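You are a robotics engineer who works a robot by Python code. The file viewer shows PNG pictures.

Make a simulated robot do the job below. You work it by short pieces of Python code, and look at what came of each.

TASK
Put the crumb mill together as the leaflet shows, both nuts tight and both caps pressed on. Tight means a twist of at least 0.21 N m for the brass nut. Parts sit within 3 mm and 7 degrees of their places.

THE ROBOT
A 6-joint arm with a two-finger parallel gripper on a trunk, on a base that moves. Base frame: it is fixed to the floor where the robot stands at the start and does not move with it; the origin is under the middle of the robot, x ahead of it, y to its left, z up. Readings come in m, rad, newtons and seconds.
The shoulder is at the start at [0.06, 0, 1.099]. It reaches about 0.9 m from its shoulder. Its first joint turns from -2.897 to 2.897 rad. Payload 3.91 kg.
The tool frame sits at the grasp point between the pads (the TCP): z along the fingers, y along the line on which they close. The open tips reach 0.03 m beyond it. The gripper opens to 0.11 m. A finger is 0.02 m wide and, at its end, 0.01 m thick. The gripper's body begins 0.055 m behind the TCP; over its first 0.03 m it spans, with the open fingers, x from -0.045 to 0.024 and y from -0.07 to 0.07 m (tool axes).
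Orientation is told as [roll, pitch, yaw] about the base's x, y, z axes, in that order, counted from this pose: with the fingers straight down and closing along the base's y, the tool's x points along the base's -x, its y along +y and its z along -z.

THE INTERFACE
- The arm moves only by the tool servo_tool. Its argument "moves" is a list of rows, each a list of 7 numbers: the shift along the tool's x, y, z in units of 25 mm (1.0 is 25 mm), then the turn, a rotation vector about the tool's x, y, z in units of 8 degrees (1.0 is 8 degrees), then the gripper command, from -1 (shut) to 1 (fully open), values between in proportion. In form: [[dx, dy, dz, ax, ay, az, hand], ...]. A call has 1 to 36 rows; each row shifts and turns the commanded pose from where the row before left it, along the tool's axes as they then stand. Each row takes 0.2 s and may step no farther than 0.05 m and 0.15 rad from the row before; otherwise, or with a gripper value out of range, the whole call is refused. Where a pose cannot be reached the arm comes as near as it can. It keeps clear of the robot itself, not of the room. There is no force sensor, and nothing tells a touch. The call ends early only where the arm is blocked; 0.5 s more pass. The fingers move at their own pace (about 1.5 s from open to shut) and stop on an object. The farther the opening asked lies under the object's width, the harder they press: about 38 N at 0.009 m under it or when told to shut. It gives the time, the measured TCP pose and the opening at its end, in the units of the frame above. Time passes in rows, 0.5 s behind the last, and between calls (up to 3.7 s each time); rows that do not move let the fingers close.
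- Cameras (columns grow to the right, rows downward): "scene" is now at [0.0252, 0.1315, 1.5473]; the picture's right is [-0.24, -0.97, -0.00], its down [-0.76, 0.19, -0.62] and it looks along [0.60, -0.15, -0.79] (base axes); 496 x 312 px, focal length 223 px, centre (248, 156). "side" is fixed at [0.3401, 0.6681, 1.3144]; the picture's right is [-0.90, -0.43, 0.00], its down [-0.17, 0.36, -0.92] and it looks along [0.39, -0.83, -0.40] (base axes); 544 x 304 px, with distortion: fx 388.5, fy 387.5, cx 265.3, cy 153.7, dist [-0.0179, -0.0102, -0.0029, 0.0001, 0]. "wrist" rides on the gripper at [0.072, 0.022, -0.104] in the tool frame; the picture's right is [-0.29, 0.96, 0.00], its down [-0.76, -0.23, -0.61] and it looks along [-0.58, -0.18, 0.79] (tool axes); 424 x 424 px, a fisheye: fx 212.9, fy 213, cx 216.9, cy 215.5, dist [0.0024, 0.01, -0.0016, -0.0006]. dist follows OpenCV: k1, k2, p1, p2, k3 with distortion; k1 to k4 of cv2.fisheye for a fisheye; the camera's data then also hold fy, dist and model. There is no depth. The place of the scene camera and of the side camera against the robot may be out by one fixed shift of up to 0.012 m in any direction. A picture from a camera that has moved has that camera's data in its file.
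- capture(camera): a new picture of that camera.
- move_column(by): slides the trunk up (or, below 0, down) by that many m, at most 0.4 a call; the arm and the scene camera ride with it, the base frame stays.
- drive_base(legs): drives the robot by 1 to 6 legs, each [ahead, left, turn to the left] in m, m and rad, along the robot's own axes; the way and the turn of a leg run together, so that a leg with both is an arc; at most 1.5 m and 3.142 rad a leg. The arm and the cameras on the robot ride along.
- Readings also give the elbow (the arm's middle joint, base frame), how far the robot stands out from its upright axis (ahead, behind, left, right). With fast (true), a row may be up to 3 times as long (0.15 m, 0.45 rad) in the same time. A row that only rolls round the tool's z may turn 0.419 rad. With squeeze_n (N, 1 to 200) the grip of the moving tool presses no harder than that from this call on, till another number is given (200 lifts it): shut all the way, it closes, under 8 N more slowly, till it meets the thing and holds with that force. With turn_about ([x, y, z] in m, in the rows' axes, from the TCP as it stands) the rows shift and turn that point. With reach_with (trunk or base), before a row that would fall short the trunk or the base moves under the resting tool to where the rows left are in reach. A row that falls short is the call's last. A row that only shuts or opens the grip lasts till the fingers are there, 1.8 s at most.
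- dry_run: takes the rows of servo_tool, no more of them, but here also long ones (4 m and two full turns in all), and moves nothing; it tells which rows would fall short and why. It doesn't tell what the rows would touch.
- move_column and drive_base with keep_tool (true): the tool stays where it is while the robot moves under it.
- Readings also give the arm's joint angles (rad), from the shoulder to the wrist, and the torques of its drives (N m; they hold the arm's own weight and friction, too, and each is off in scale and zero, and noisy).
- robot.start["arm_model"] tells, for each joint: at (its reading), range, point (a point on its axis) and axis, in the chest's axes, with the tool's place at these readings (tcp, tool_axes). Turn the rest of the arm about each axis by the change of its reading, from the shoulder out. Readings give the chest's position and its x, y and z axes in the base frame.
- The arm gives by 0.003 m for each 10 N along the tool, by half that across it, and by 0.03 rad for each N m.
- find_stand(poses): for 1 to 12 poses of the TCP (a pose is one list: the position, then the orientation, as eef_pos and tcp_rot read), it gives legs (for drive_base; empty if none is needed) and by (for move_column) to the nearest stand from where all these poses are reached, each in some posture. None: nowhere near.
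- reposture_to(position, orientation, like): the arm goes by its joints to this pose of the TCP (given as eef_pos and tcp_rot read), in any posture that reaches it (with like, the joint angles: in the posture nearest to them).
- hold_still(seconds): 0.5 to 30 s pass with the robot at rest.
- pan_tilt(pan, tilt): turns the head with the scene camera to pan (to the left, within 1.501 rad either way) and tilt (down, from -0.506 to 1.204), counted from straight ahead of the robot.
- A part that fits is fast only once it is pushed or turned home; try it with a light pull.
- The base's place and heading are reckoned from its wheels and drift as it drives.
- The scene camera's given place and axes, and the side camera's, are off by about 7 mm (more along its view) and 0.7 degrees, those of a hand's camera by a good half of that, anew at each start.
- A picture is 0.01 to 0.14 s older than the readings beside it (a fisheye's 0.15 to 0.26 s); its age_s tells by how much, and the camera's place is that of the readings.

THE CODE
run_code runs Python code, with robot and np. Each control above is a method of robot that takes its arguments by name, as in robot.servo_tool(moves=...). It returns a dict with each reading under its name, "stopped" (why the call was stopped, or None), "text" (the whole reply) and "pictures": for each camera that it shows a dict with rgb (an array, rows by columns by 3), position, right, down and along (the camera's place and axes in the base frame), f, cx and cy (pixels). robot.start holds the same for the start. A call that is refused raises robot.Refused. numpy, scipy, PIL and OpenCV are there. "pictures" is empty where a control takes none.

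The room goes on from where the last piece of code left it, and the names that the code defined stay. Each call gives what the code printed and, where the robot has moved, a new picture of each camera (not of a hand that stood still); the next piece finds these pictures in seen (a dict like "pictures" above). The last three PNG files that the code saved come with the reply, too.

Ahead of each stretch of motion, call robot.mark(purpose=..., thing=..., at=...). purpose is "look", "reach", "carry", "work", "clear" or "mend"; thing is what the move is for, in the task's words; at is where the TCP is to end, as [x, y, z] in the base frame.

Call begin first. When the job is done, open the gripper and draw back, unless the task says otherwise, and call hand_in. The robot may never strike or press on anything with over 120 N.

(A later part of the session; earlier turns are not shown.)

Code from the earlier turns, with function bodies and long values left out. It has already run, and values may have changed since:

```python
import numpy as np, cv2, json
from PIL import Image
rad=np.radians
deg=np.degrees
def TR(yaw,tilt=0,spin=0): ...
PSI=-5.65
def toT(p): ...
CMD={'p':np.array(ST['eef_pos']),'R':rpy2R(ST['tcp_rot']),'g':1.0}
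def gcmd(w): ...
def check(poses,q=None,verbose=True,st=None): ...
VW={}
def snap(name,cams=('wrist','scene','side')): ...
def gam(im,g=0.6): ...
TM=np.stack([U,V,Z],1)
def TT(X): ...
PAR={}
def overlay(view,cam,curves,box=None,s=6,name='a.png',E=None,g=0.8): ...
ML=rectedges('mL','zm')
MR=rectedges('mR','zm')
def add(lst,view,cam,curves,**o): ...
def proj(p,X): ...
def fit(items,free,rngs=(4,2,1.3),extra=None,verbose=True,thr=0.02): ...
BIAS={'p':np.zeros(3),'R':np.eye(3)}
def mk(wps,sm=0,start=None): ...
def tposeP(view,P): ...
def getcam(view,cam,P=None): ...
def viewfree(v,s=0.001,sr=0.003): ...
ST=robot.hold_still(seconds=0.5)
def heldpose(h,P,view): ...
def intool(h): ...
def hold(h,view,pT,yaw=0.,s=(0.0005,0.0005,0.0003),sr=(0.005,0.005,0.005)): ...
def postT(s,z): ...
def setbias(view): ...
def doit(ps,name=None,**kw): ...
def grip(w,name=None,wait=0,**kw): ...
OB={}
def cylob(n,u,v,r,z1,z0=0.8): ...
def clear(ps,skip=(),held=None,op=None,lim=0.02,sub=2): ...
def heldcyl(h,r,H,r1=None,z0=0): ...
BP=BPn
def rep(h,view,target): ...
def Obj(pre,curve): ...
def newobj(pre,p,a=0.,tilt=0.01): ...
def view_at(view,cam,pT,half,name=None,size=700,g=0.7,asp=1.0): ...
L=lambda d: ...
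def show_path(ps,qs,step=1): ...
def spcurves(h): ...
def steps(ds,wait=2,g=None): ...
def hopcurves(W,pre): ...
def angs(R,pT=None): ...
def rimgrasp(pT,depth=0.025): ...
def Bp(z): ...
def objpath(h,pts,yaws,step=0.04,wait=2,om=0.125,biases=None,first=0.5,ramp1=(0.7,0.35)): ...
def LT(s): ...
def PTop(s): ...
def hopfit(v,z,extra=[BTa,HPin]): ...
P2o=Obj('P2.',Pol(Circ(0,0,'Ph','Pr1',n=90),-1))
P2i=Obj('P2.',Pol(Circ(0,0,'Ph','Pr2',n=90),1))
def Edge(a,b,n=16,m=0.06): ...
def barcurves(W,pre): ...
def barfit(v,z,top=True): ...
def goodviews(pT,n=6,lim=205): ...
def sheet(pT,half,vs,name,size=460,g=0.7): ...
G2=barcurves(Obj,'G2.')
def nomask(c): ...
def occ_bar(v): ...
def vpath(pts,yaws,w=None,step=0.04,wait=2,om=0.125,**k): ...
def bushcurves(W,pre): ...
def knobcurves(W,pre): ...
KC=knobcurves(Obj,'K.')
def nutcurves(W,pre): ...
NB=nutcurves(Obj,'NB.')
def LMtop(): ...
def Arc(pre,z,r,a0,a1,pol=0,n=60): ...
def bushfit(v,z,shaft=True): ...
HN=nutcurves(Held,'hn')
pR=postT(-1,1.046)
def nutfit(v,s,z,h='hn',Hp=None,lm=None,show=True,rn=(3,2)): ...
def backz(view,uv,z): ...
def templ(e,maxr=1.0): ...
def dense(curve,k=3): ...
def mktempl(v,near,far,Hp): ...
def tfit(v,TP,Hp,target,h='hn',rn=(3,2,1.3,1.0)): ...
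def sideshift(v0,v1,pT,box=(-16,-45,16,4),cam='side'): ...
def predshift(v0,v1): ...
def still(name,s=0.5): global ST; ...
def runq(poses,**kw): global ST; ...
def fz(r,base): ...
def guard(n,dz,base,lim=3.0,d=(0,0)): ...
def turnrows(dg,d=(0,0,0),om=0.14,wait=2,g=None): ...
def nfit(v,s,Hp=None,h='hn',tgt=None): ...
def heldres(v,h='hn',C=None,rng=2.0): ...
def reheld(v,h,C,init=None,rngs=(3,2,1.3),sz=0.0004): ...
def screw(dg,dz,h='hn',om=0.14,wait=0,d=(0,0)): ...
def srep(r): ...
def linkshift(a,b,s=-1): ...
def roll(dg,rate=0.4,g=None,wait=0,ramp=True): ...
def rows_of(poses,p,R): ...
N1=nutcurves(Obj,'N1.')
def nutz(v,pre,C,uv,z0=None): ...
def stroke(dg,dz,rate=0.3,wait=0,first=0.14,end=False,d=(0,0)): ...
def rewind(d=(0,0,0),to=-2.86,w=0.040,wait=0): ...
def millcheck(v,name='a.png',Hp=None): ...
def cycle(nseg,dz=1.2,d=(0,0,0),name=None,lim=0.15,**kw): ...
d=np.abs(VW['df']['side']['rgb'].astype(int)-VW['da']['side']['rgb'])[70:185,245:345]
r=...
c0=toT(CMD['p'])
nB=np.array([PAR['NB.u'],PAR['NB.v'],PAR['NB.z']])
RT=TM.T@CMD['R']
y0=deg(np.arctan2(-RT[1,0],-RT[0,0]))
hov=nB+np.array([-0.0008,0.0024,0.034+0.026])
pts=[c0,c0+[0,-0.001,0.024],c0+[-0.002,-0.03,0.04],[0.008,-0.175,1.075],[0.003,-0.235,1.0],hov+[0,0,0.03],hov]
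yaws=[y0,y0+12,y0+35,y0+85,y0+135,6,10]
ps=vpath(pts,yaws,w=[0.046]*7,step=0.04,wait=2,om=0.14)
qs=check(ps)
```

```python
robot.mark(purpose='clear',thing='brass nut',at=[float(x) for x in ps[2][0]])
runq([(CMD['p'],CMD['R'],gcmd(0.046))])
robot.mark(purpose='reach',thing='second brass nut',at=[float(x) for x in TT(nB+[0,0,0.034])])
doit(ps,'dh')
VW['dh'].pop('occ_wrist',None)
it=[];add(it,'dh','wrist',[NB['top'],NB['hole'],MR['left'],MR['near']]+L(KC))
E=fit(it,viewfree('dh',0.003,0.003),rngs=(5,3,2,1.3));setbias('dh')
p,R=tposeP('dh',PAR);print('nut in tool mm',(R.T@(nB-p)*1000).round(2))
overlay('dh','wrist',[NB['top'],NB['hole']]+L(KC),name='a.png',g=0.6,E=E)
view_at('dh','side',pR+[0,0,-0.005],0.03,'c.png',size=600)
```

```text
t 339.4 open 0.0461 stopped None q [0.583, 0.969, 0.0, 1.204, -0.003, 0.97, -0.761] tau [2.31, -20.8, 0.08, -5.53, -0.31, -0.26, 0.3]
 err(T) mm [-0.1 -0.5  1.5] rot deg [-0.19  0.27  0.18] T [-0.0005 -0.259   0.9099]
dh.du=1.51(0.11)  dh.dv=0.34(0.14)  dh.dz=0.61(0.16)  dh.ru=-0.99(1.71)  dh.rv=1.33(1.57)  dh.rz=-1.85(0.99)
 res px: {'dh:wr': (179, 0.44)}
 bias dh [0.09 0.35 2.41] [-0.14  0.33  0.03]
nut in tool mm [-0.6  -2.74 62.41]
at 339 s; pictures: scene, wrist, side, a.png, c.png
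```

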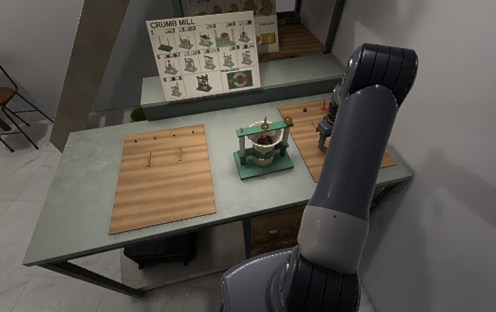

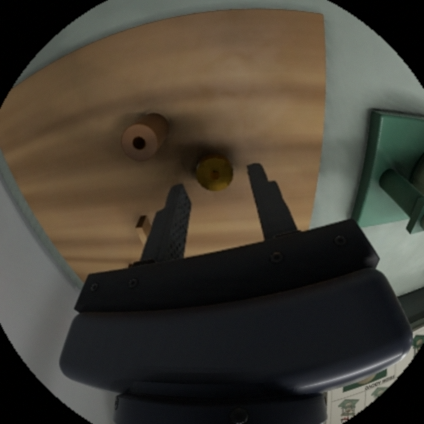

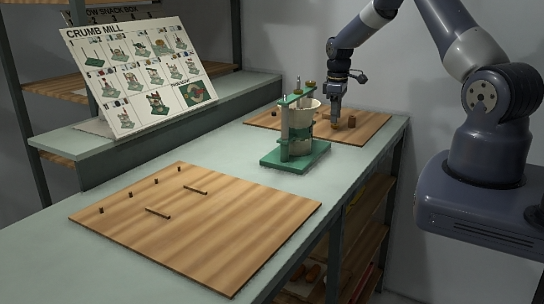

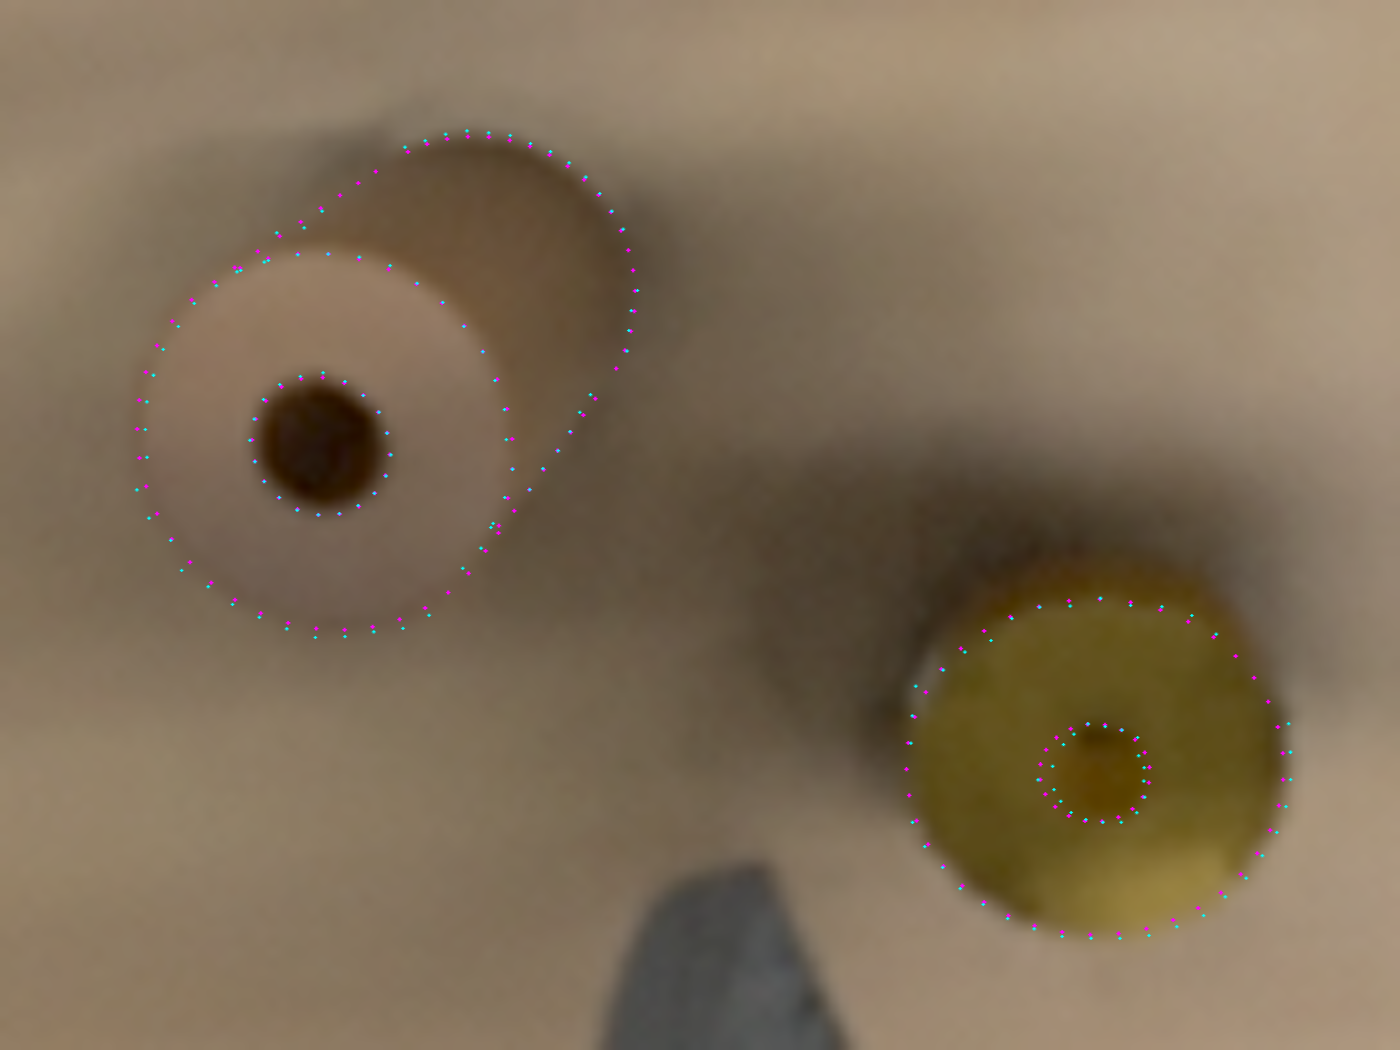

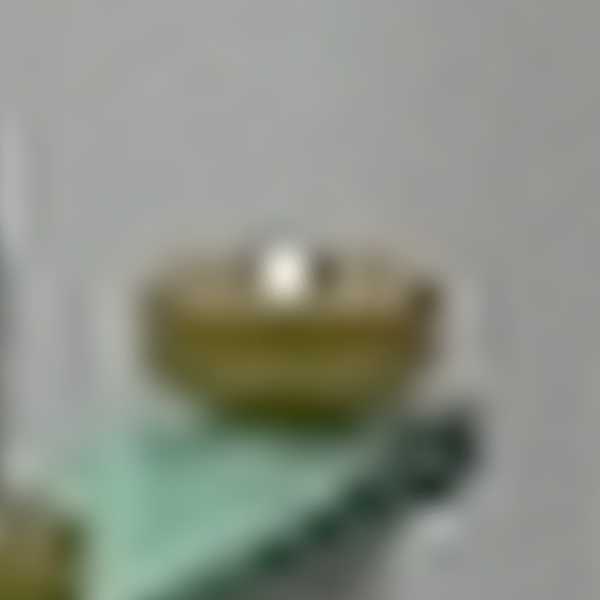

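```python
tg=nB+np.array([0,0.0007,0.0342])
ps=mk([dict(p=TT(tg),R=TR(PSI,0,10),v=0.014,wait=2)]);clear(ps)
doit(ps,'di')
it=[];add(it,'di','wrist',[NB['top'],NB['hole'],MR['left'],MR['near']]+L(KC))
E=fit(it,viewfree('di',0.003,0.003),rngs=(5,3,2,1.3));setbias('di')
p,R=tposeP('di',PAR);o=R.T@(nB-p);print('nut in tool mm',(o*1000).round(2))
if abs(o[0])<0.0025 and abs(o[1])<0.003 and 0.032<o[2]<0.0365:
    grip(0,'dj',squeeze_n=16)
    it=[];add(it,'dj','wrist',[MR['left'],MR['near']]+L(KC))
    E=fit(it,viewfree('dj',0.002,0.003),rngs=(5,3,2,1.3));setbias('dj')
    p,R=tposeP('dj',PAR);o2=R.T@(nB-p);print(o2);o2[1]=0
    ks=hold('hn','dj',p+R@o2,yaw=rad(10),s=(0.001,0.001,0.0003))
    it2=[];add(it2,'dj','wrist',[nomask(HN['top']),nomask(HN['hole'])],thr=0.01)
    E2=fit(it2,ks,rngs=(3,2,1.3));print(intool('hn'))
    overlay('dj','wrist',[HN['top'],HN['hole']],name='a.png',g=0.6,E=E2)
```

```text
clear mm: {'fing-table': (5.4, 2), 'fing-nB': (6.1, 1)}
t 340.5 open 0.0461 stopped None q [0.588, 1.023, 0.0, 1.199, 0.0, 0.915, -0.766] tau [2.17, -21.05, 0.12, -5.22, -0.37, -0.23, 0.21]
 err(T) mm [-1.6 -0.7  1.3] rot deg [-0.33  0.15  0.15] T [-0.0013 -0.2612  0.8815]
di.du=1.25(0.07)  di.dv=0.92(0.08)  di.dz=0.11(0.13)  di.ru=8.53(1.44)  di.rv=-0.34(1.47)  di.rz=0.53(1.21)
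 res px: {'di:wr': (150, 0.39)}
 bias di [ 0.62 -0.97  2.13] [0.12 0.03 0.08]
nut in tool mm [ 0.61  0.58 33.92]
t 342.1 open 0.0283 stopped None q [0.586, 1.023, 0.0, 1.197, -0.002, 0.92, -0.766] tau [2.21, -20.88, 0.46, -5.74, -0.39, -0.06, 0.22]
 err(T) mm [-1.5 -0.4  1.4] rot deg [-0.29  0.38  0.09] T [-0.0012 -0.2609  0.8816]
dj.du=2.08(0.09)  dj.dv=-0.56(0.11)  dj.dz=1.63(0.18)  dj.ru=1.20(1.68)  dj.rv=-0.51(1.78)  dj.rz=0.75(1.74)
 res px: {'dj:wr': (108, 0.35)}
 bias dj [ 0.38 -0.47  2.68] [-0.11  0.37  0.15]
[0.0002 0.0001 0.0345]
held hn origin in tool [0.0002 0.     0.0345]
hn.x=0.19(0.20)  hn.y=-0.16(0.13)  hn.z=0.15(0.28)  hn.rx=-0.18(4.90)  hn.ry=-1.91(4.69)  hn.rz=-0.00(5.00)
 res px: {'dj:wr': (38, 0.52)}
(array([ 0.0001, -0.0002,  0.0343]), array([[-1.    , -0.0021,  0.0024],
       [-0.0021,  1.    ,  0.001 ],
       [-0.0024,  0.001 , -1.    ]]))
at 342 s; pictures: scene, wrist, side, a.png
```

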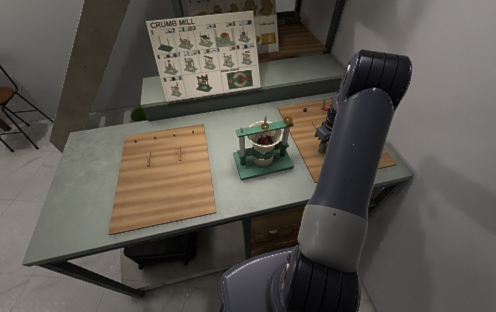

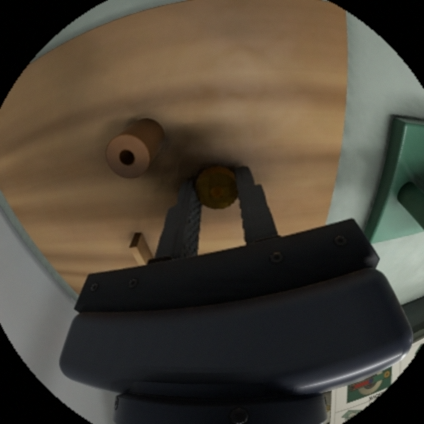

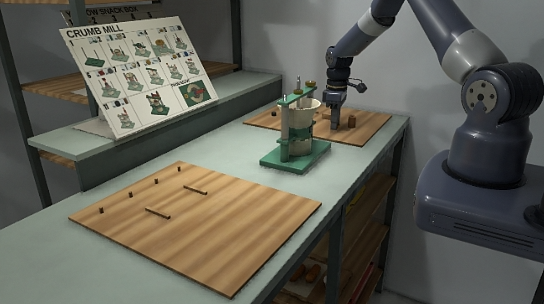

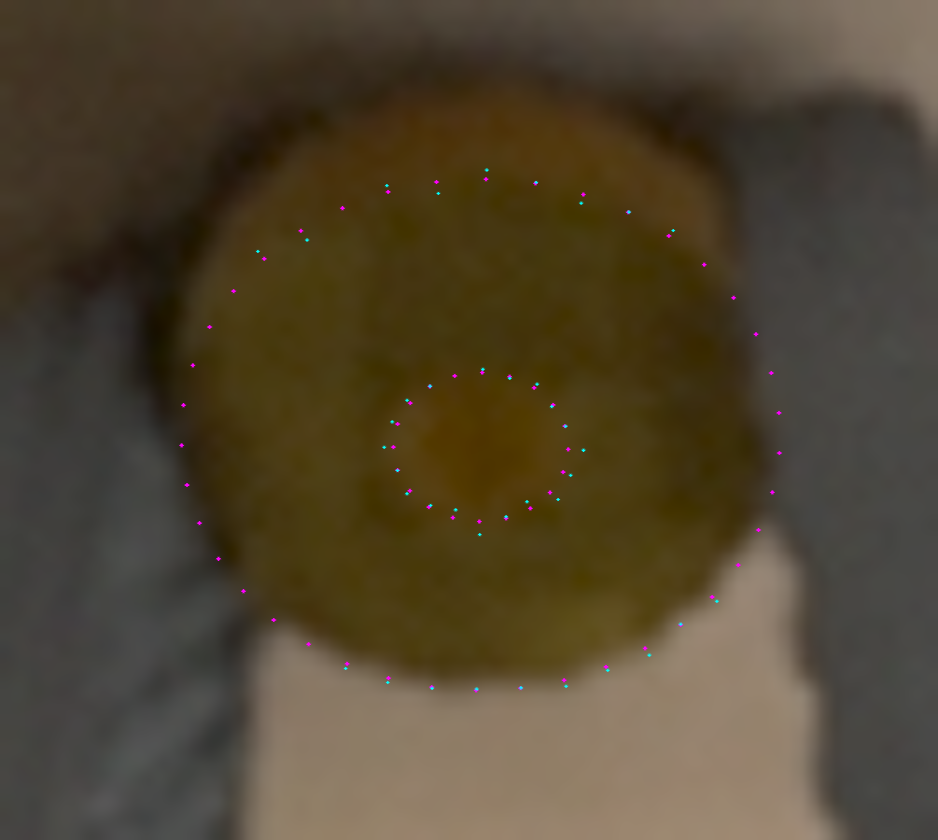

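```python
OB.pop('nB',None)
HNp=heldcyl('hn',0.0152,0.015)
pL=postT(1,1.046);print(pL)
p0,_=heldpose('hn',PAR,'dj')
b0=BIAS['p'].copy();b1=TM@np.array([0.0005,-0.0010,0.0008])
pts=[p0,p0+[0,0,0.04],[0.002,-0.245,0.97],[0.006,-0.19,1.06],[0.010,-0.10,1.10],[0.012,0.0,1.103],[0.0126,0.05,1.095],pL+[0,0,0.037]]
ps=objpath('hn',pts,[10,18,40,72,108,143,161,168],biases=[b0,b0,(b0+b1)/2,b1,b1,b1,b1,b1],om=0.14,wait=3,ramp1=(0.7,0.4,0.2))
qs=check(ps);show_path(ps,qs,2);clear(ps,held=HNp,op=0.029,lim=0.03)
robot.mark(purpose='carry',thing='second brass nut',at=[float(x) for x in TT(postT(1,1.029+0.0346))])
doit(ps,'dk')
Image.fromarray(cv2.resize(gam(VW['dk']['wrist']['rgb'],0.7),None,fx=2.5,fy=2.5,interpolation=cv2.INTER_CUBIC)).save('c.png')
lmL=[MR['left'],ML['right'],ML['near'],BP['far'],BP['left']]
E=nutfit('dk',1,1.046,lm=lmL)
overlay('dk','wrist',[P2o,P2i,PTop(1),HN['top'],HN['hole']]+L(G2)+lmL,name='a.png',g=0.6,E=E)
c=getcam('dk','wrist');uv=proj(c,TT(pL[None]))[0];x,y=int(uv[0]),int(uv[1])
overlay('dk','wrist',[PTop(1),G2['hp'],G2['endpt'],G2['sidemt'],G2['sidept'],HN['top'],HN['hole']],box=(x-28,y-32,x+28,y+52),s=13,name='b.png',g=0.8)
im=c['rgb'].astype(float);print(uv,x-7,y-12)
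print(im[y-12:y+6,x-7:x+9,0].astype(int))
print((im[y-12:y+6,x-7:x+9,1]-im[y-12:y+6,x-7:x+9,0]).astype(int))
```

```text
[0.0126 0.0729 1.046 ]
rows 25 worst ik err 0.0000 q end [-0.07  0.49  0.    1.33 -0.    1.31 -2.86] min [-0.07  0.47  0.    1.18 -0.    0.95 -2.86] max [ 0.59  0.99  0.    1.33  0.01  1.38 -0.83] max dq 0.14
0 [ 0.0003 -0.2605  0.9001] head 22.4 tilt 0.4 bear -33.8 [ 0.59  0.99  0.    1.2   0.01  0.95 -0.83] 0
2 [ 0.0008 -0.2541  0.967 ] head 18.8 tilt 0.3 bear -33.2 [ 0.58  0.87  0.    1.19  0.    1.08 -1.1 ] 0
4 [ 0.0021 -0.2372  1.0217] head 10.8 tilt 0.2 bear -31.6 [ 0.55  0.77  0.    1.18  0.    1.18 -1.35] 0
6 [ 0.0041 -0.2094  1.0712] head 1.8 tilt 0.3 bear -28.9 [ 0.5   0.68  0.    1.18  0.    1.28 -1.58] 0
8 [ 0.0061 -0.1766  1.1027] head -4.1 tilt 0.3 bear -25.5 [ 0.44  0.62  0.    1.18  0.    1.34 -1.8 ] 0
10 [ 0.008  -0.1371  1.1241] head -6.9 tilt 0.3 bear -21.3 [ 0.37  0.56  0.    1.2   0.    1.37 -2.01] 0
12 [ 0.0095 -0.0945  1.1338] head -7.2 tilt 0.4 bear -16.5 [ 0.28  0.52  0.    1.23  0.    1.38 -2.2 ] 0
14 [ 0.0105 -0.0492  1.1357] head -5.9 tilt 0.4 bear -11.2 [ 0.19  0.49  0.    1.27  0.    1.37 -2.39] 0
16 [ 0.0113 -0.0029  1.1365] head -3.4 tilt 0.4 bear -5.6 [ 0.09  0.48  0.    1.29  0.    1.37 -2.57] 0
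18 [0.0119 0.041  1.131 ] head -0.0 tilt 0.5 bear -0.2 [-0.    0.48  0.    1.31 -0.    1.35 -2.75] 0
20 [0.0119 0.0683 1.1201] head 2.1 tilt 0.5 bear 3.1 [-0.06  0.49  0.    1.32 -0.    1.32 -2.85] 0
22 [0.0119 0.0739 1.1165] head 2.5 tilt 0.5 bear 3.8 [-0.07  0.49  0.    1.33 -0.    1.31 -2.86] 0
24 [0.0119 0.0739 1.1165] head 2.5 tilt 0.5 bear 3.8 [-0.07  0.49  0.    1.33 -0.    1.31 -2.86] 0
 clear mm: {'held-table': (11.3, 0), 'fing-table': (15.7, 0), 'held-shaft': (28.4, 17), 'fing-knob': (28.5, 0)}
t 347.1 open 0.0283 stopped None q [-0.07, 0.496, 0.0, 1.321, -0.002, 1.319, -2.862] tau [2.63, -14.86, -0.04, -7.7, -0.39, -0.13, 0.16]
 err(T) mm [0.  0.6 0.6] rot deg [-0.12  0.42 -0.23] T [0.0119 0.0744 1.1171]
dk.du=1.38(0.18)  dk.dv=-0.41(0.16)  dk.dz=0.11(0.23)  dk.ru=1.70(0.78)  dk.rv=0.12(1.22)  dk.rz=1.31(0.84)
 res [(62, 0.53, 0.34), (64, 0.39, 0.28), (13, 0.24, 0.21), (24, -0.06, 0.04), (15, 0.0, 0.15), (12, -0.12, 0.09), (29, -0.07, 0.16), (4, 0.01, 0.07), (22, 0.05, 0.45)]
 bias dk [ 1.43 -0.75  0.42] [ 0.03  0.19 -0.11]
hn - place mm [ 1.03  0.33 36.62] axis [-0.0031 -0.0023  1.    ] yaw 167.74
[217.7304 162.4251] 210 150
[[ 70  71  71  72  70  65  58  52  49  52  54  56  57  55  55  53]
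 [ 69  69  70  68  60  49  41  35  35  34  40  46  52  51  51  51]
 [ 66  67  66  60  47  41  40  41  39  35  30  33  42  47  48  49]
 [ 65  64  61  44  44  52  54  54  47  43  38  33  35  41  44  45]
 [ 64  63  56  38  57  69  62  55  50  44  40  35  34  41  42  44]
 [ 62  62  53  42  71  83  68  58  51  47  41  38  36  39  42  41]
 [ 61  63  54  48  82  92  74  62  57  52  48  43  42  42  40  40]
 [ 59  58  55  58  94 100  79  65  59  55  54  48  45  45  43  41]
 [ 58  57  55  68 101 104  79  62  58  55  53  49  47  44  41  41]
 [ 57  56  57  68  98  97  74  58  55  54  51  49  47  45  42  41]
 [ 57  55  55  62  82  81  63  49  46  45  47  47  46  44  42  40]
 [ 55  55  54  59  68  64  51  42  40  40  42  42  44  45  44  42]
 [ 55  54  54  56  61  54  43  39  40  39  39  40  43  47  47  44]
 [ 55  54  53  55  58  50  40  39  39  39  38  41  47  48  47  45]
 [ 55  54  53  55  55  49  39  37  39  38  39  43  49  48  47  45]
 [ 55  54  55  55  57  54  47  46  46  48  49  53  54  50  48  51]
 [ 60  64  64  64  67  69  71  73  72  71  70  66  60  57  59  76]
 [ 75  78  82  82  84  86  88  90  89  87  84  80  74  70  78  99]]
[[ 33  32  31  30  28  25  23  21  21  22  23  25  26  27  28  28]
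 [ 32  31  30  27  23  19  15  14  13  14  17  20  24  26  26  27]
 [ 32  31  28  23  17  12   9   8   7   7  10  14  19  23  25  26]
 [ 31  30  26  19  12   7   5   4   4   4   5   9  16  21  24  25]
 [ 31  29  24  16   8   5   3   2   2   3   3   7  13  19  22  24]
 [ 30  27  22  13   7   3   2   2   2   2   3   6  11  18  21  24]
 [ 28  26  21  14   8   4   3   1   2   2   3   5  10  17  22  24]
 [ 29  27  23  15   8   4   2   2   1   0   2   6  11  17  21  23]
 [ 28  27  23  16   9   4   2   2   0   0   2   6  10  16  21  23]
 [ 28  27  23  17   8   4   1   1   0   0   2   5  10  16  21  23]
 [ 27  26  23  17   9   3   1   1   0   1   1   4  10  17  22  24]
 [ 26  25  22  17   9   3  -1   0   0   1   2   5  11  18  23  24]
 [ 26  25  23  18  10   4   0   0   1   1   2   6  12  18  22  24]
 [ 26  26  24  20  13   6   1   1   1   2   4   9  14  21  25  25]
 [ 25  24  24  21  16   9   5   2   0   2   6  12  18  23  24  24]
 [ 23  22  20  19  15  10   5   1  -1   1   5  11  17  22  22  21]
 [ 17  14  13  11   9   5   0  -4  -5  -4   1   7  12  15  16  16]
 [  7   4   0   0  -1  -4  -8 -10 -11 -10  -6  -2   2   5   6   7]]
at 347 s; pictures: scene, wrist, side, c.png, a.png, b.png
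```

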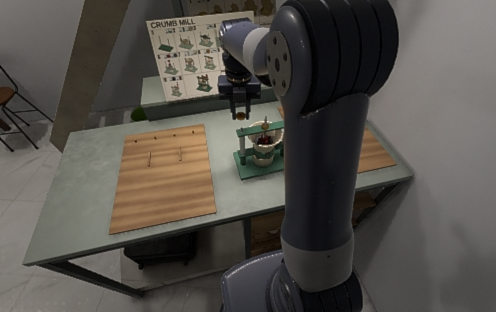

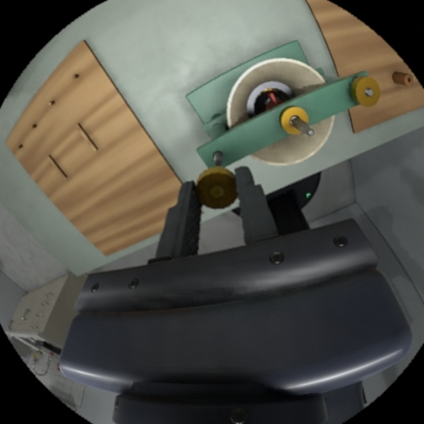

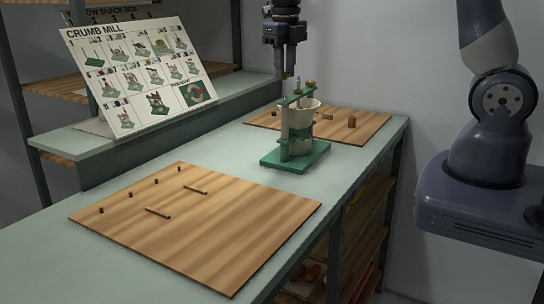

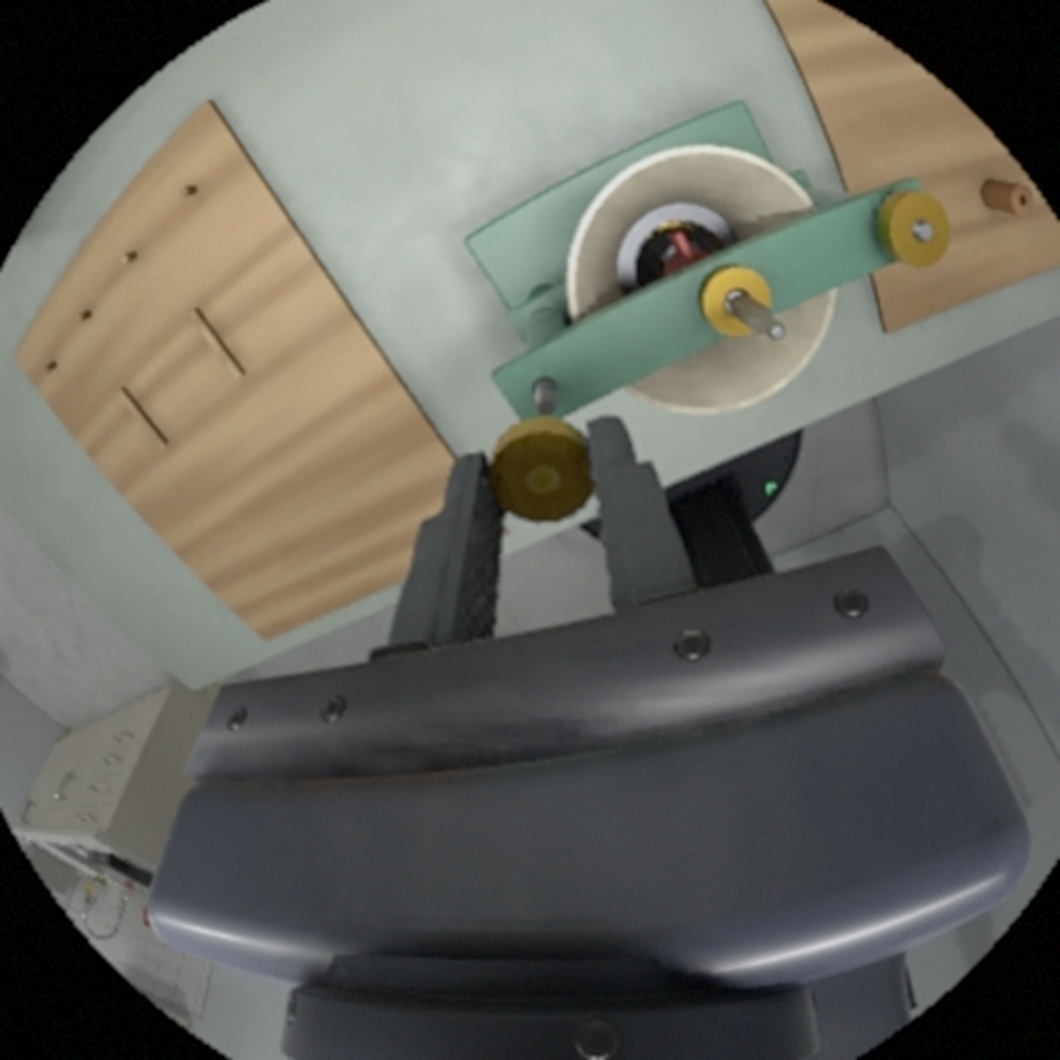

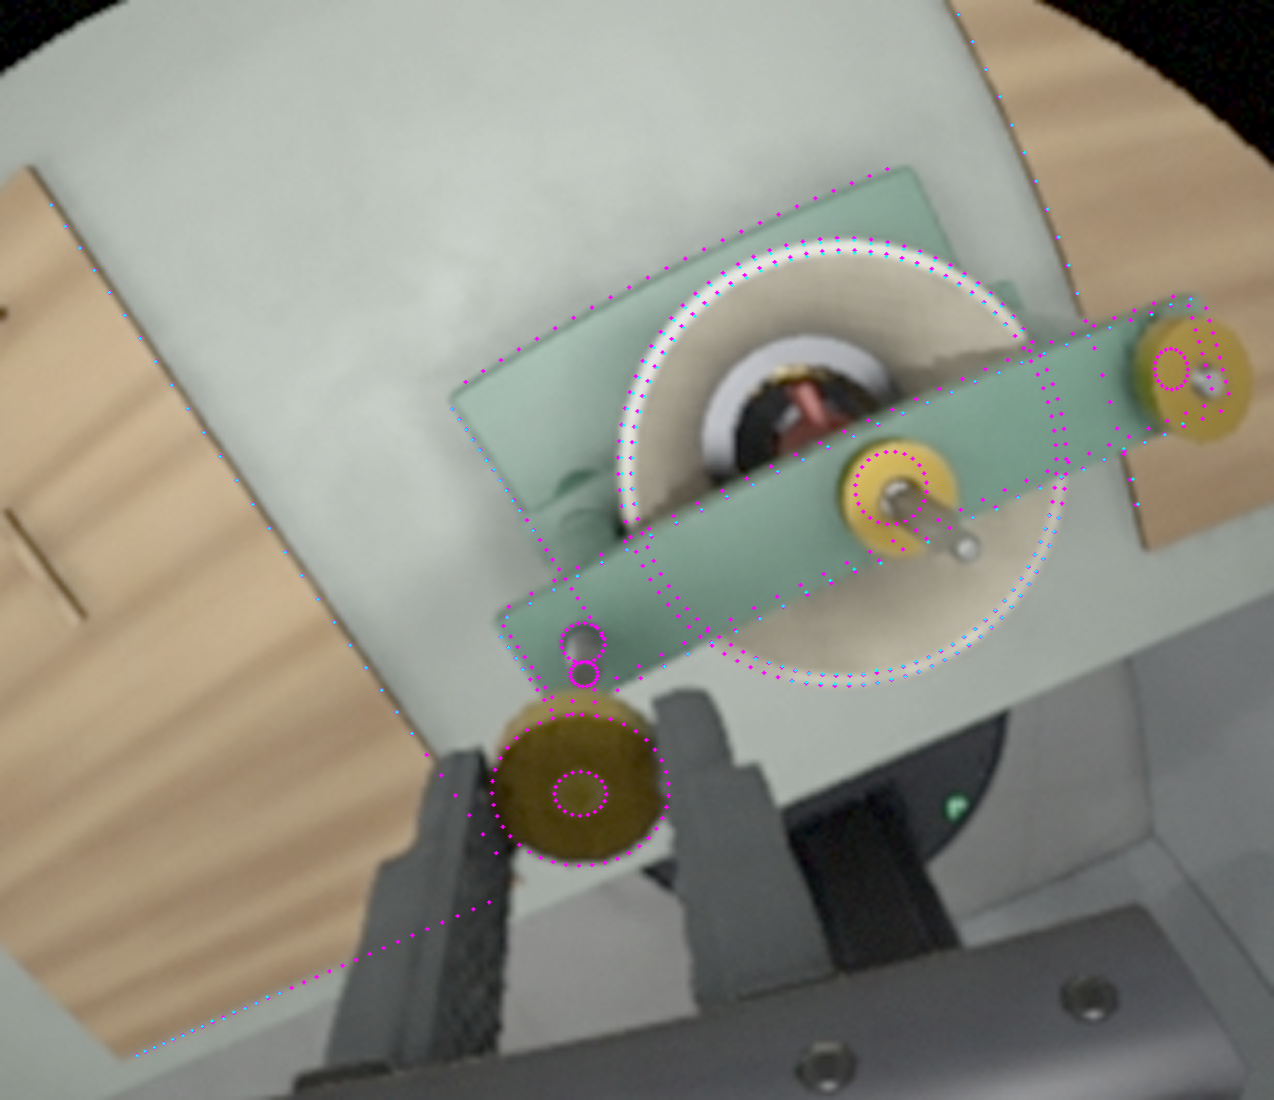

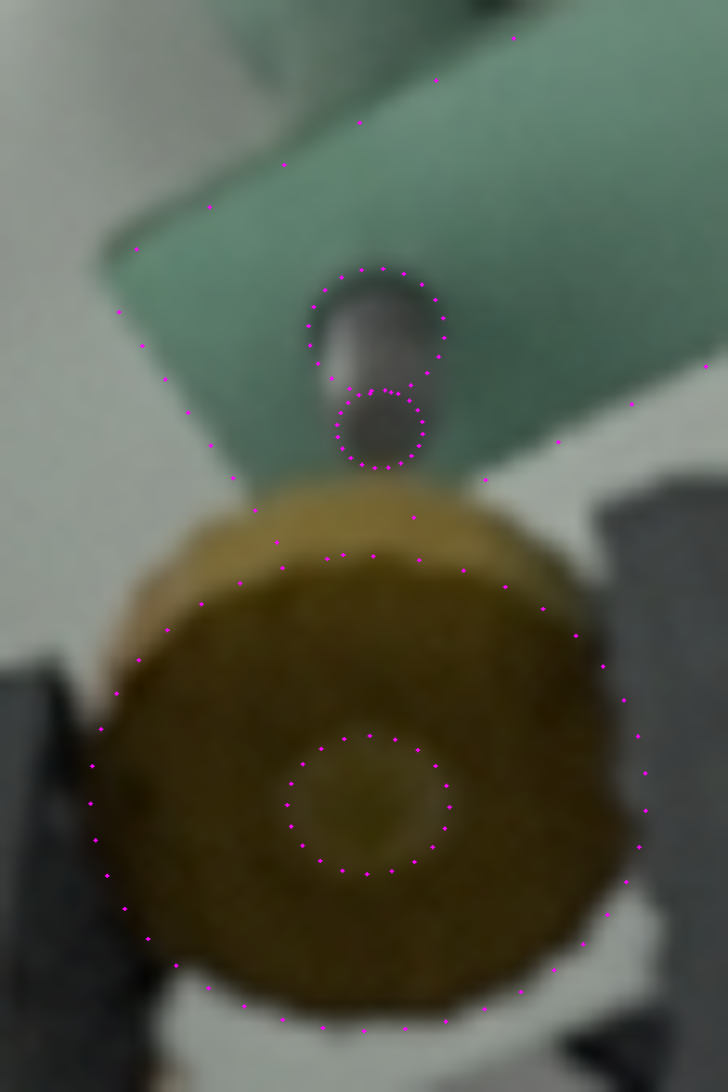

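```python
pL2=backz('dk',uv+np.array([0.17,0.07]),1.046)[0];print((pL2-pL)*1000)
E2=reheld('dk','hn',[nomask(HN['top']),nomask(HN['hole'])],rngs=(2,1.3),sz=0.0002);rep('hn','dk',pL2)
TPL=mktempl('dk',[dense(G2[k]) for k in('sidemt','endpt','sidept')],[P2o,P2i,MR['left'],MR['near'],BP['far'],BP['left'],ML['right'],ML['far'],ML['near'],N1['top']],HNp)
doit(steps([(-0.5,0,-10),(-0.9,0,-23),(-0.9,0,-31),(-0.9,0,-34.4)],wait=3),'dl')
E=tfit('dl',TPL,HNp,pL2)
overlay('dl','wrist',TPL[0]+TPL[1],name='a.png',E=E);view_at('dl','side',pL+[0,0,0.005],0.03,'b.png',size=600)
```

```text
[-0.1344 -0.099   0.    ]
dk in tool [ 0.25 -0.24 34.24] [(21, 0.27), (20, 0.27)]
hn - place mm [ 1.38  0.47 36.69] axis [-0.0025 -0.0027  1.    ] yaw 167.74
t 348.6 open 0.0283 stopped None q [-0.068, 0.527, 0.0, 1.382, -0.002, 1.227, -2.862] tau [2.06, -15.36, 0.27, -7.26, -0.36, -0.13, 0.22]
 err(T) mm [ 0.3 -0.8  2.1] rot deg [-0.12  0.42 -0.23] T [0.0113 0.0731 1.0842]
dl.du=0.52(0.07)  dl.dv=-2.17(0.07)  dl.dz=-0.01(0.08)  dl.ru=0.40(0.41)  dl.rv=-0.97(0.45)  dl.rz=0.90(0.37)
 res [(61, 0.0, 0.2), (61, -0.01, 0.19), (11, -0.05, 0.11), (15, 0.01, 0.19), (11, 0.05, 0.15), (24, 0.06, 0.07), (25, 0.07, 0.26), (11, -0.07, 0.22), (15, -0.02, 0.15), (85, -0.0, 0.23), (3, -0.08, 0.06), (54, -0.05, 0.46)]
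 bias dl [ 0.8  -0.93  1.33] [-0.1   0.19 -0.15]
hn - place mm [-0.15  0.21  3.21] axis [-0.0025 -0.0006  1.    ] yaw 167.7
at 349 s; pictures: scene, wrist, side, a.png, b.png
```

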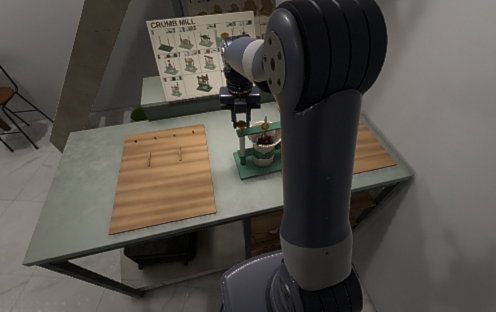

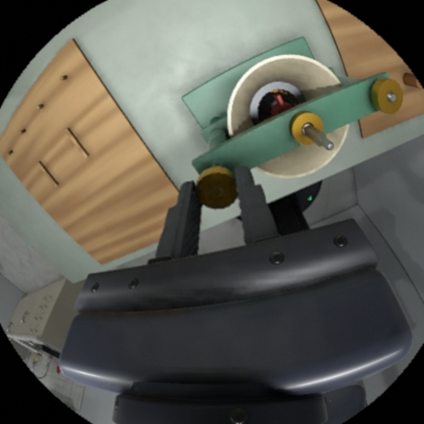

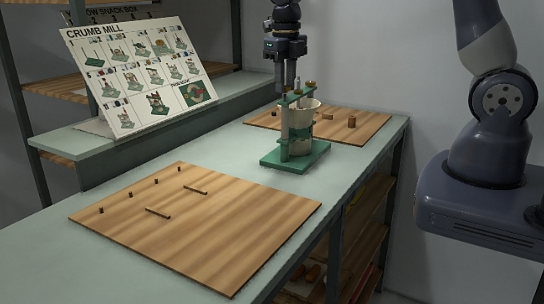

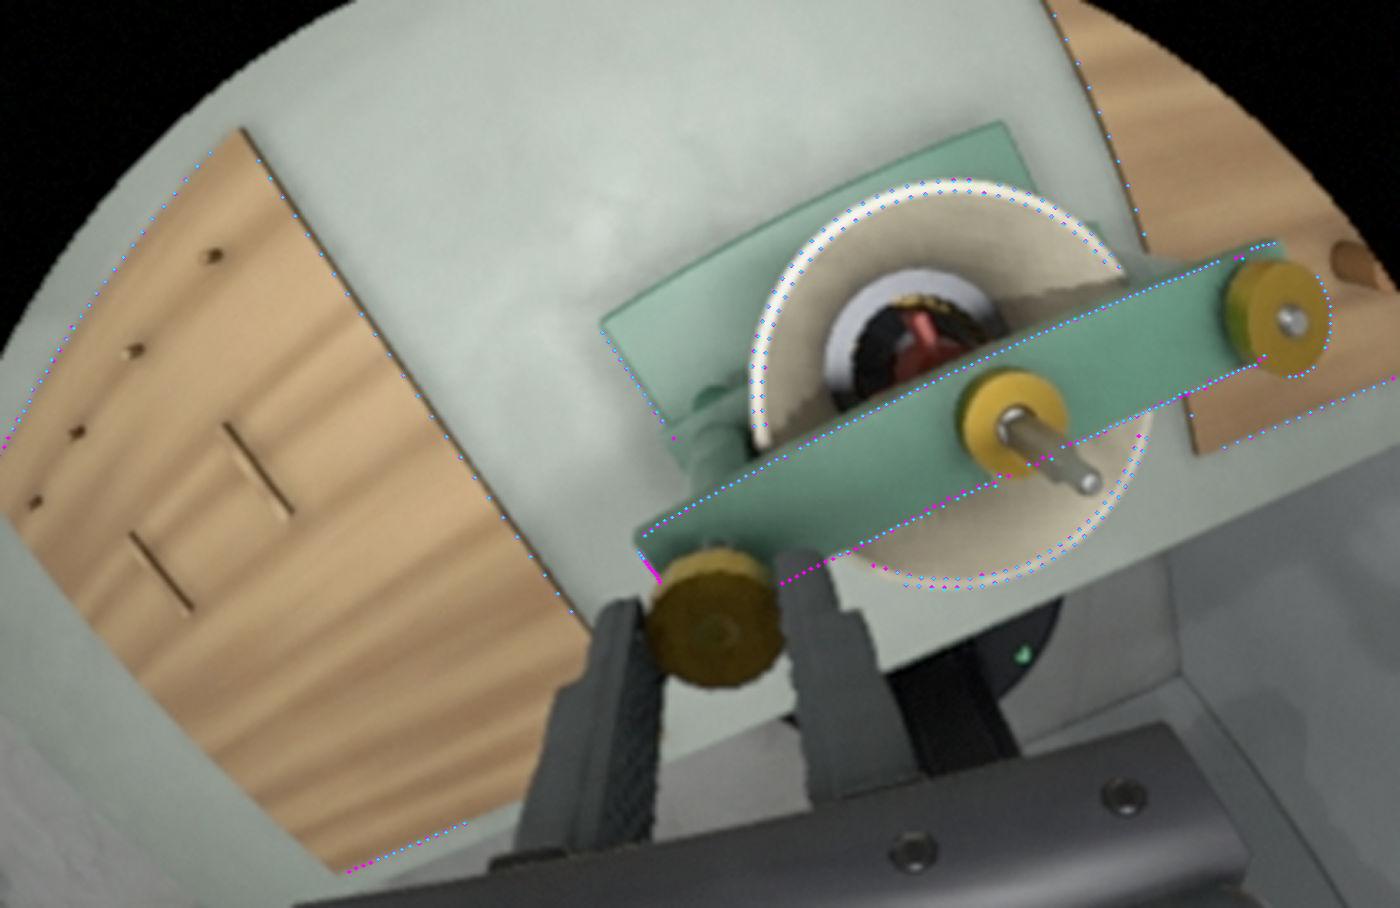

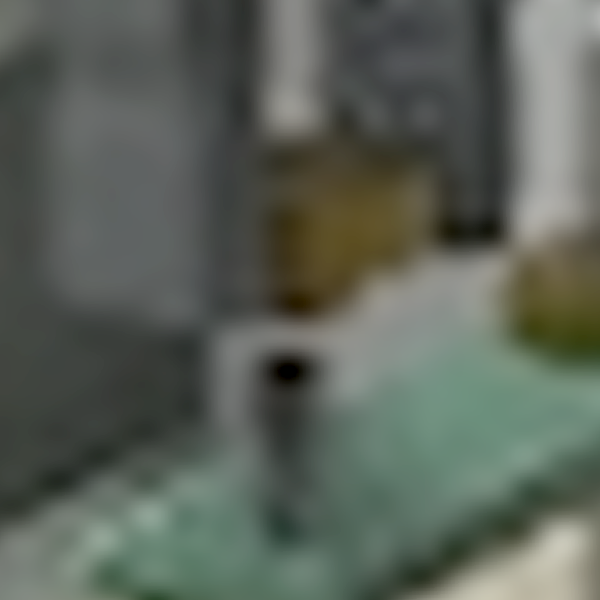

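```python
base=np.array([2.05,-15.3,0.2,-7.35,-0.36,-0.15,0.2])
r=runq(steps([(0.05,0,-2.2),(0.1,0,-4.4),(0.1,0,-6.4)],wait=0));srep(r)
if fz(r,base)<3.2:
    r=runq(steps([(0,0,-2.5),(0,0,-5.0),(0,0,-7.3)],wait=0));srep(r)
    if fz(r,base)<4: r=runq(steps([(0,0,-1.5),(0,0,-2.8)],wait=3));srep(r)
snap('dm');E=tfit('dm',TPL,HNp,pL2)
view_at('dm','side',pL+[0,0,0.0],0.03,'b.png',size=600)
view_at('dm','wrist',pL+[0,0,0.0],0.025,'c.png',size=600)
```

```text
349.7 J7 -2.86 open 0.0283 cmd [  11.1   73.9 1075.7] read [  11.    73.5 1076.3] F 0.4 [2.59, -14.63, 0.04, -7.62, -0.32, -0.23, 0.16] yawerr -0.23
350.7 J7 -2.86 open 0.0283 cmd [  11.1   73.9 1068.4] read [  10.4   74.2 1068.3] F 1.4 [1.7, -15.01, 0.2, -6.76, -0.36, -0.23, 0.27] yawerr -0.23
351.8 J7 -2.86 open 0.0282 cmd [  11.1   73.9 1065.6] read [  12.4   73.2 1067. ] F -0.2 [2.3, -14.89, 0.05, -7.81, -0.5, -0.63, 0.21] yawerr -0.23
dm.du=-1.13(0.06)  dm.dv=-1.43(0.10)  dm.dz=0.41(0.08)  dm.ru=-0.16(0.48)  dm.rv=-0.46(0.44)  dm.rz=0.96(0.41)
 res [(59, -0.06, 0.18), (59, -0.05, 0.28), (9, -0.11, 0.12), (13, 0.03, 0.23), (12, -0.03, 0.2), (24, 0.06, 0.07), (22, -0.0, 0.3), (7, 0.04, 0.21), (15, -0.11, 0.17), (80, -0.01, 0.29), (51, -0.11, 0.41)]
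 bias dm [ 0.49 -0.99  1.31] [-0.04  0.3  -0.14]
hn - place mm [ -0.43   0.18 -13.31] axis [-0.0005 -0.0015  1.    ] yaw 167.71
at 352 s; pictures: scene, wrist, side, b.png, c.png
```

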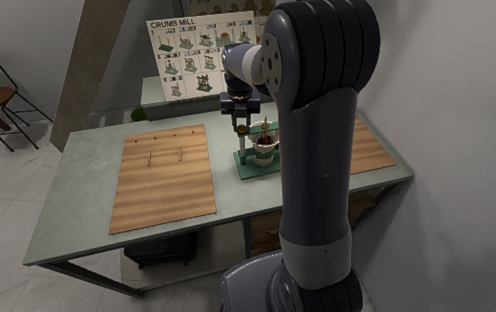

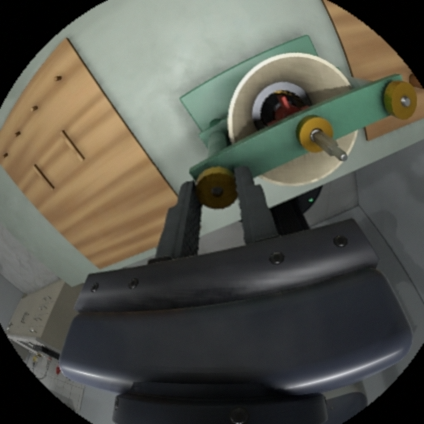

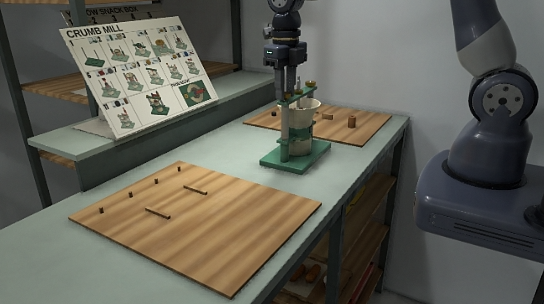

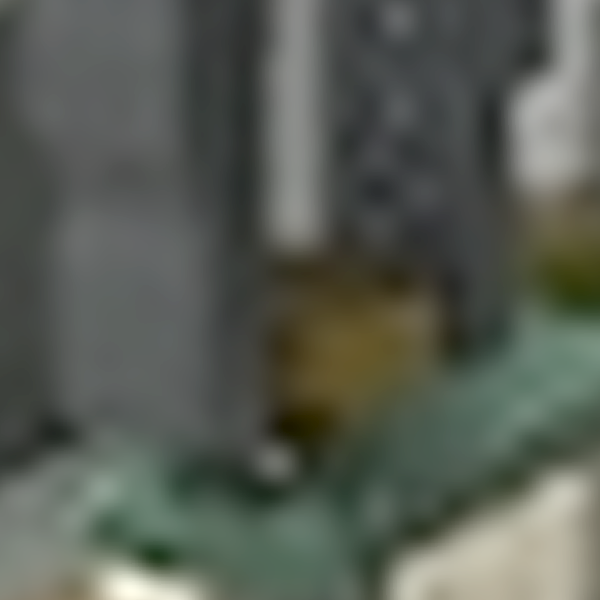

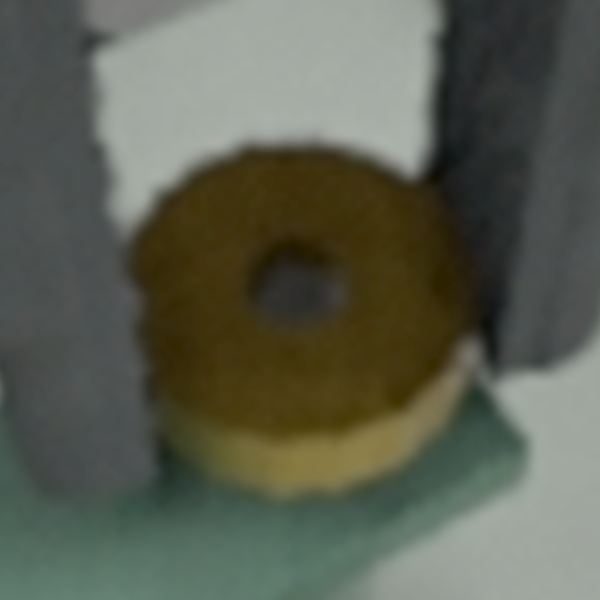

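```python
robot.mark(purpose='work',thing='second brass nut',at=[float(x) for x in TT(postT(1,1.029+0.0343))])
for k,(dz,d) in enumerate(((1.2,(0.3,0)),(0.3,(0,0)),(0.3,(0,0)))):
    r=runq(stroke(110.5,dz,wait=3 if k==2 else 0,end=k==2,d=d));srep(r)
    if r['stopped'] or abs(r['joint torques'][6]-0.22)>0.25: break
snap('dn');E=nfit('dn',1)
newobj('N2.',[pL2[0],pL2[1],1.033]);N2=nutcurves(Obj,'N2.')
E2=nutz('dm','N2.',N2,pL2,1.0325);E2=nutz('dn','N2.',N2,pL2,1.0325)
overlay('dn','wrist',[N2['top'],N2['hole'],PTop(1)],name='a.png',g=0.6,E=E2)
view_at('dn','side',pL+[0,0,0.0],0.03,'b.png',size=600)
```

```text
353.6 J7 -0.93 open 0.0284 cmd [  11.4   73.9 1064.4] read [  12.8   74.1 1064.5] F 4.9 [2.3, -13.77, 0.08, -5.6, -0.3, 0.28, 0.21] yawerr -0.08
355.5 J7 0.99 open 0.0274 cmd [  11.4   73.9 1064.1] read [  11.3   74.4 1065.4] F 5.0 [2.41, -14.19, 0.18, -5.2, -0.16, 0.13, 0.21] yawerr 0.07
357.7 J7 2.93 open 0.0274 cmd [  11.4   73.9 1063.8] read [  12.    73.4 1066.1] F 6.5 [1.65, -14.2, 0.42, -4.28, -0.32, 0.56, 0.29] yawerr -0.30
dn.du=-0.81(0.08)  dn.dv=-2.17(0.08)  dn.dz=-0.19(0.12)  dn.ru=3.29(0.48)  dn.rv=-5.58(0.84)  dn.rz=-1.03(0.69)
 res [(34, 0.22, 0.48), (48, 0.51, 0.48), (14, 0.14, 0.13), (27, -0.03, 0.23), (27, -0.09, 0.1), (20, 0.06, 0.2), (50, -0.13, 0.33), (2, 0.0, 0.06), (29, 0.01, 0.35)]
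 bias dn [ 1.17 -1.34  1.93] [-0.06 -0.34 -0.5 ]
hn - place mm [ 0.69 -0.16  2.51] axis [-0.0112  0.0004  0.9999] yaw -164.15
N2.u=12.36(0.17)  N2.v=72.71(0.14)  N2.z=1033.85(0.33)
 res px: {'dm:wr': (20, 0.29)}
N2.u=12.42(0.18)  N2.v=72.69(0.14)  N2.z=1033.35(0.33)
 res px: {'dn:wr': (16, 0.27)}
at 358 s; pictures: scene, wrist, side, a.png, b.png
```

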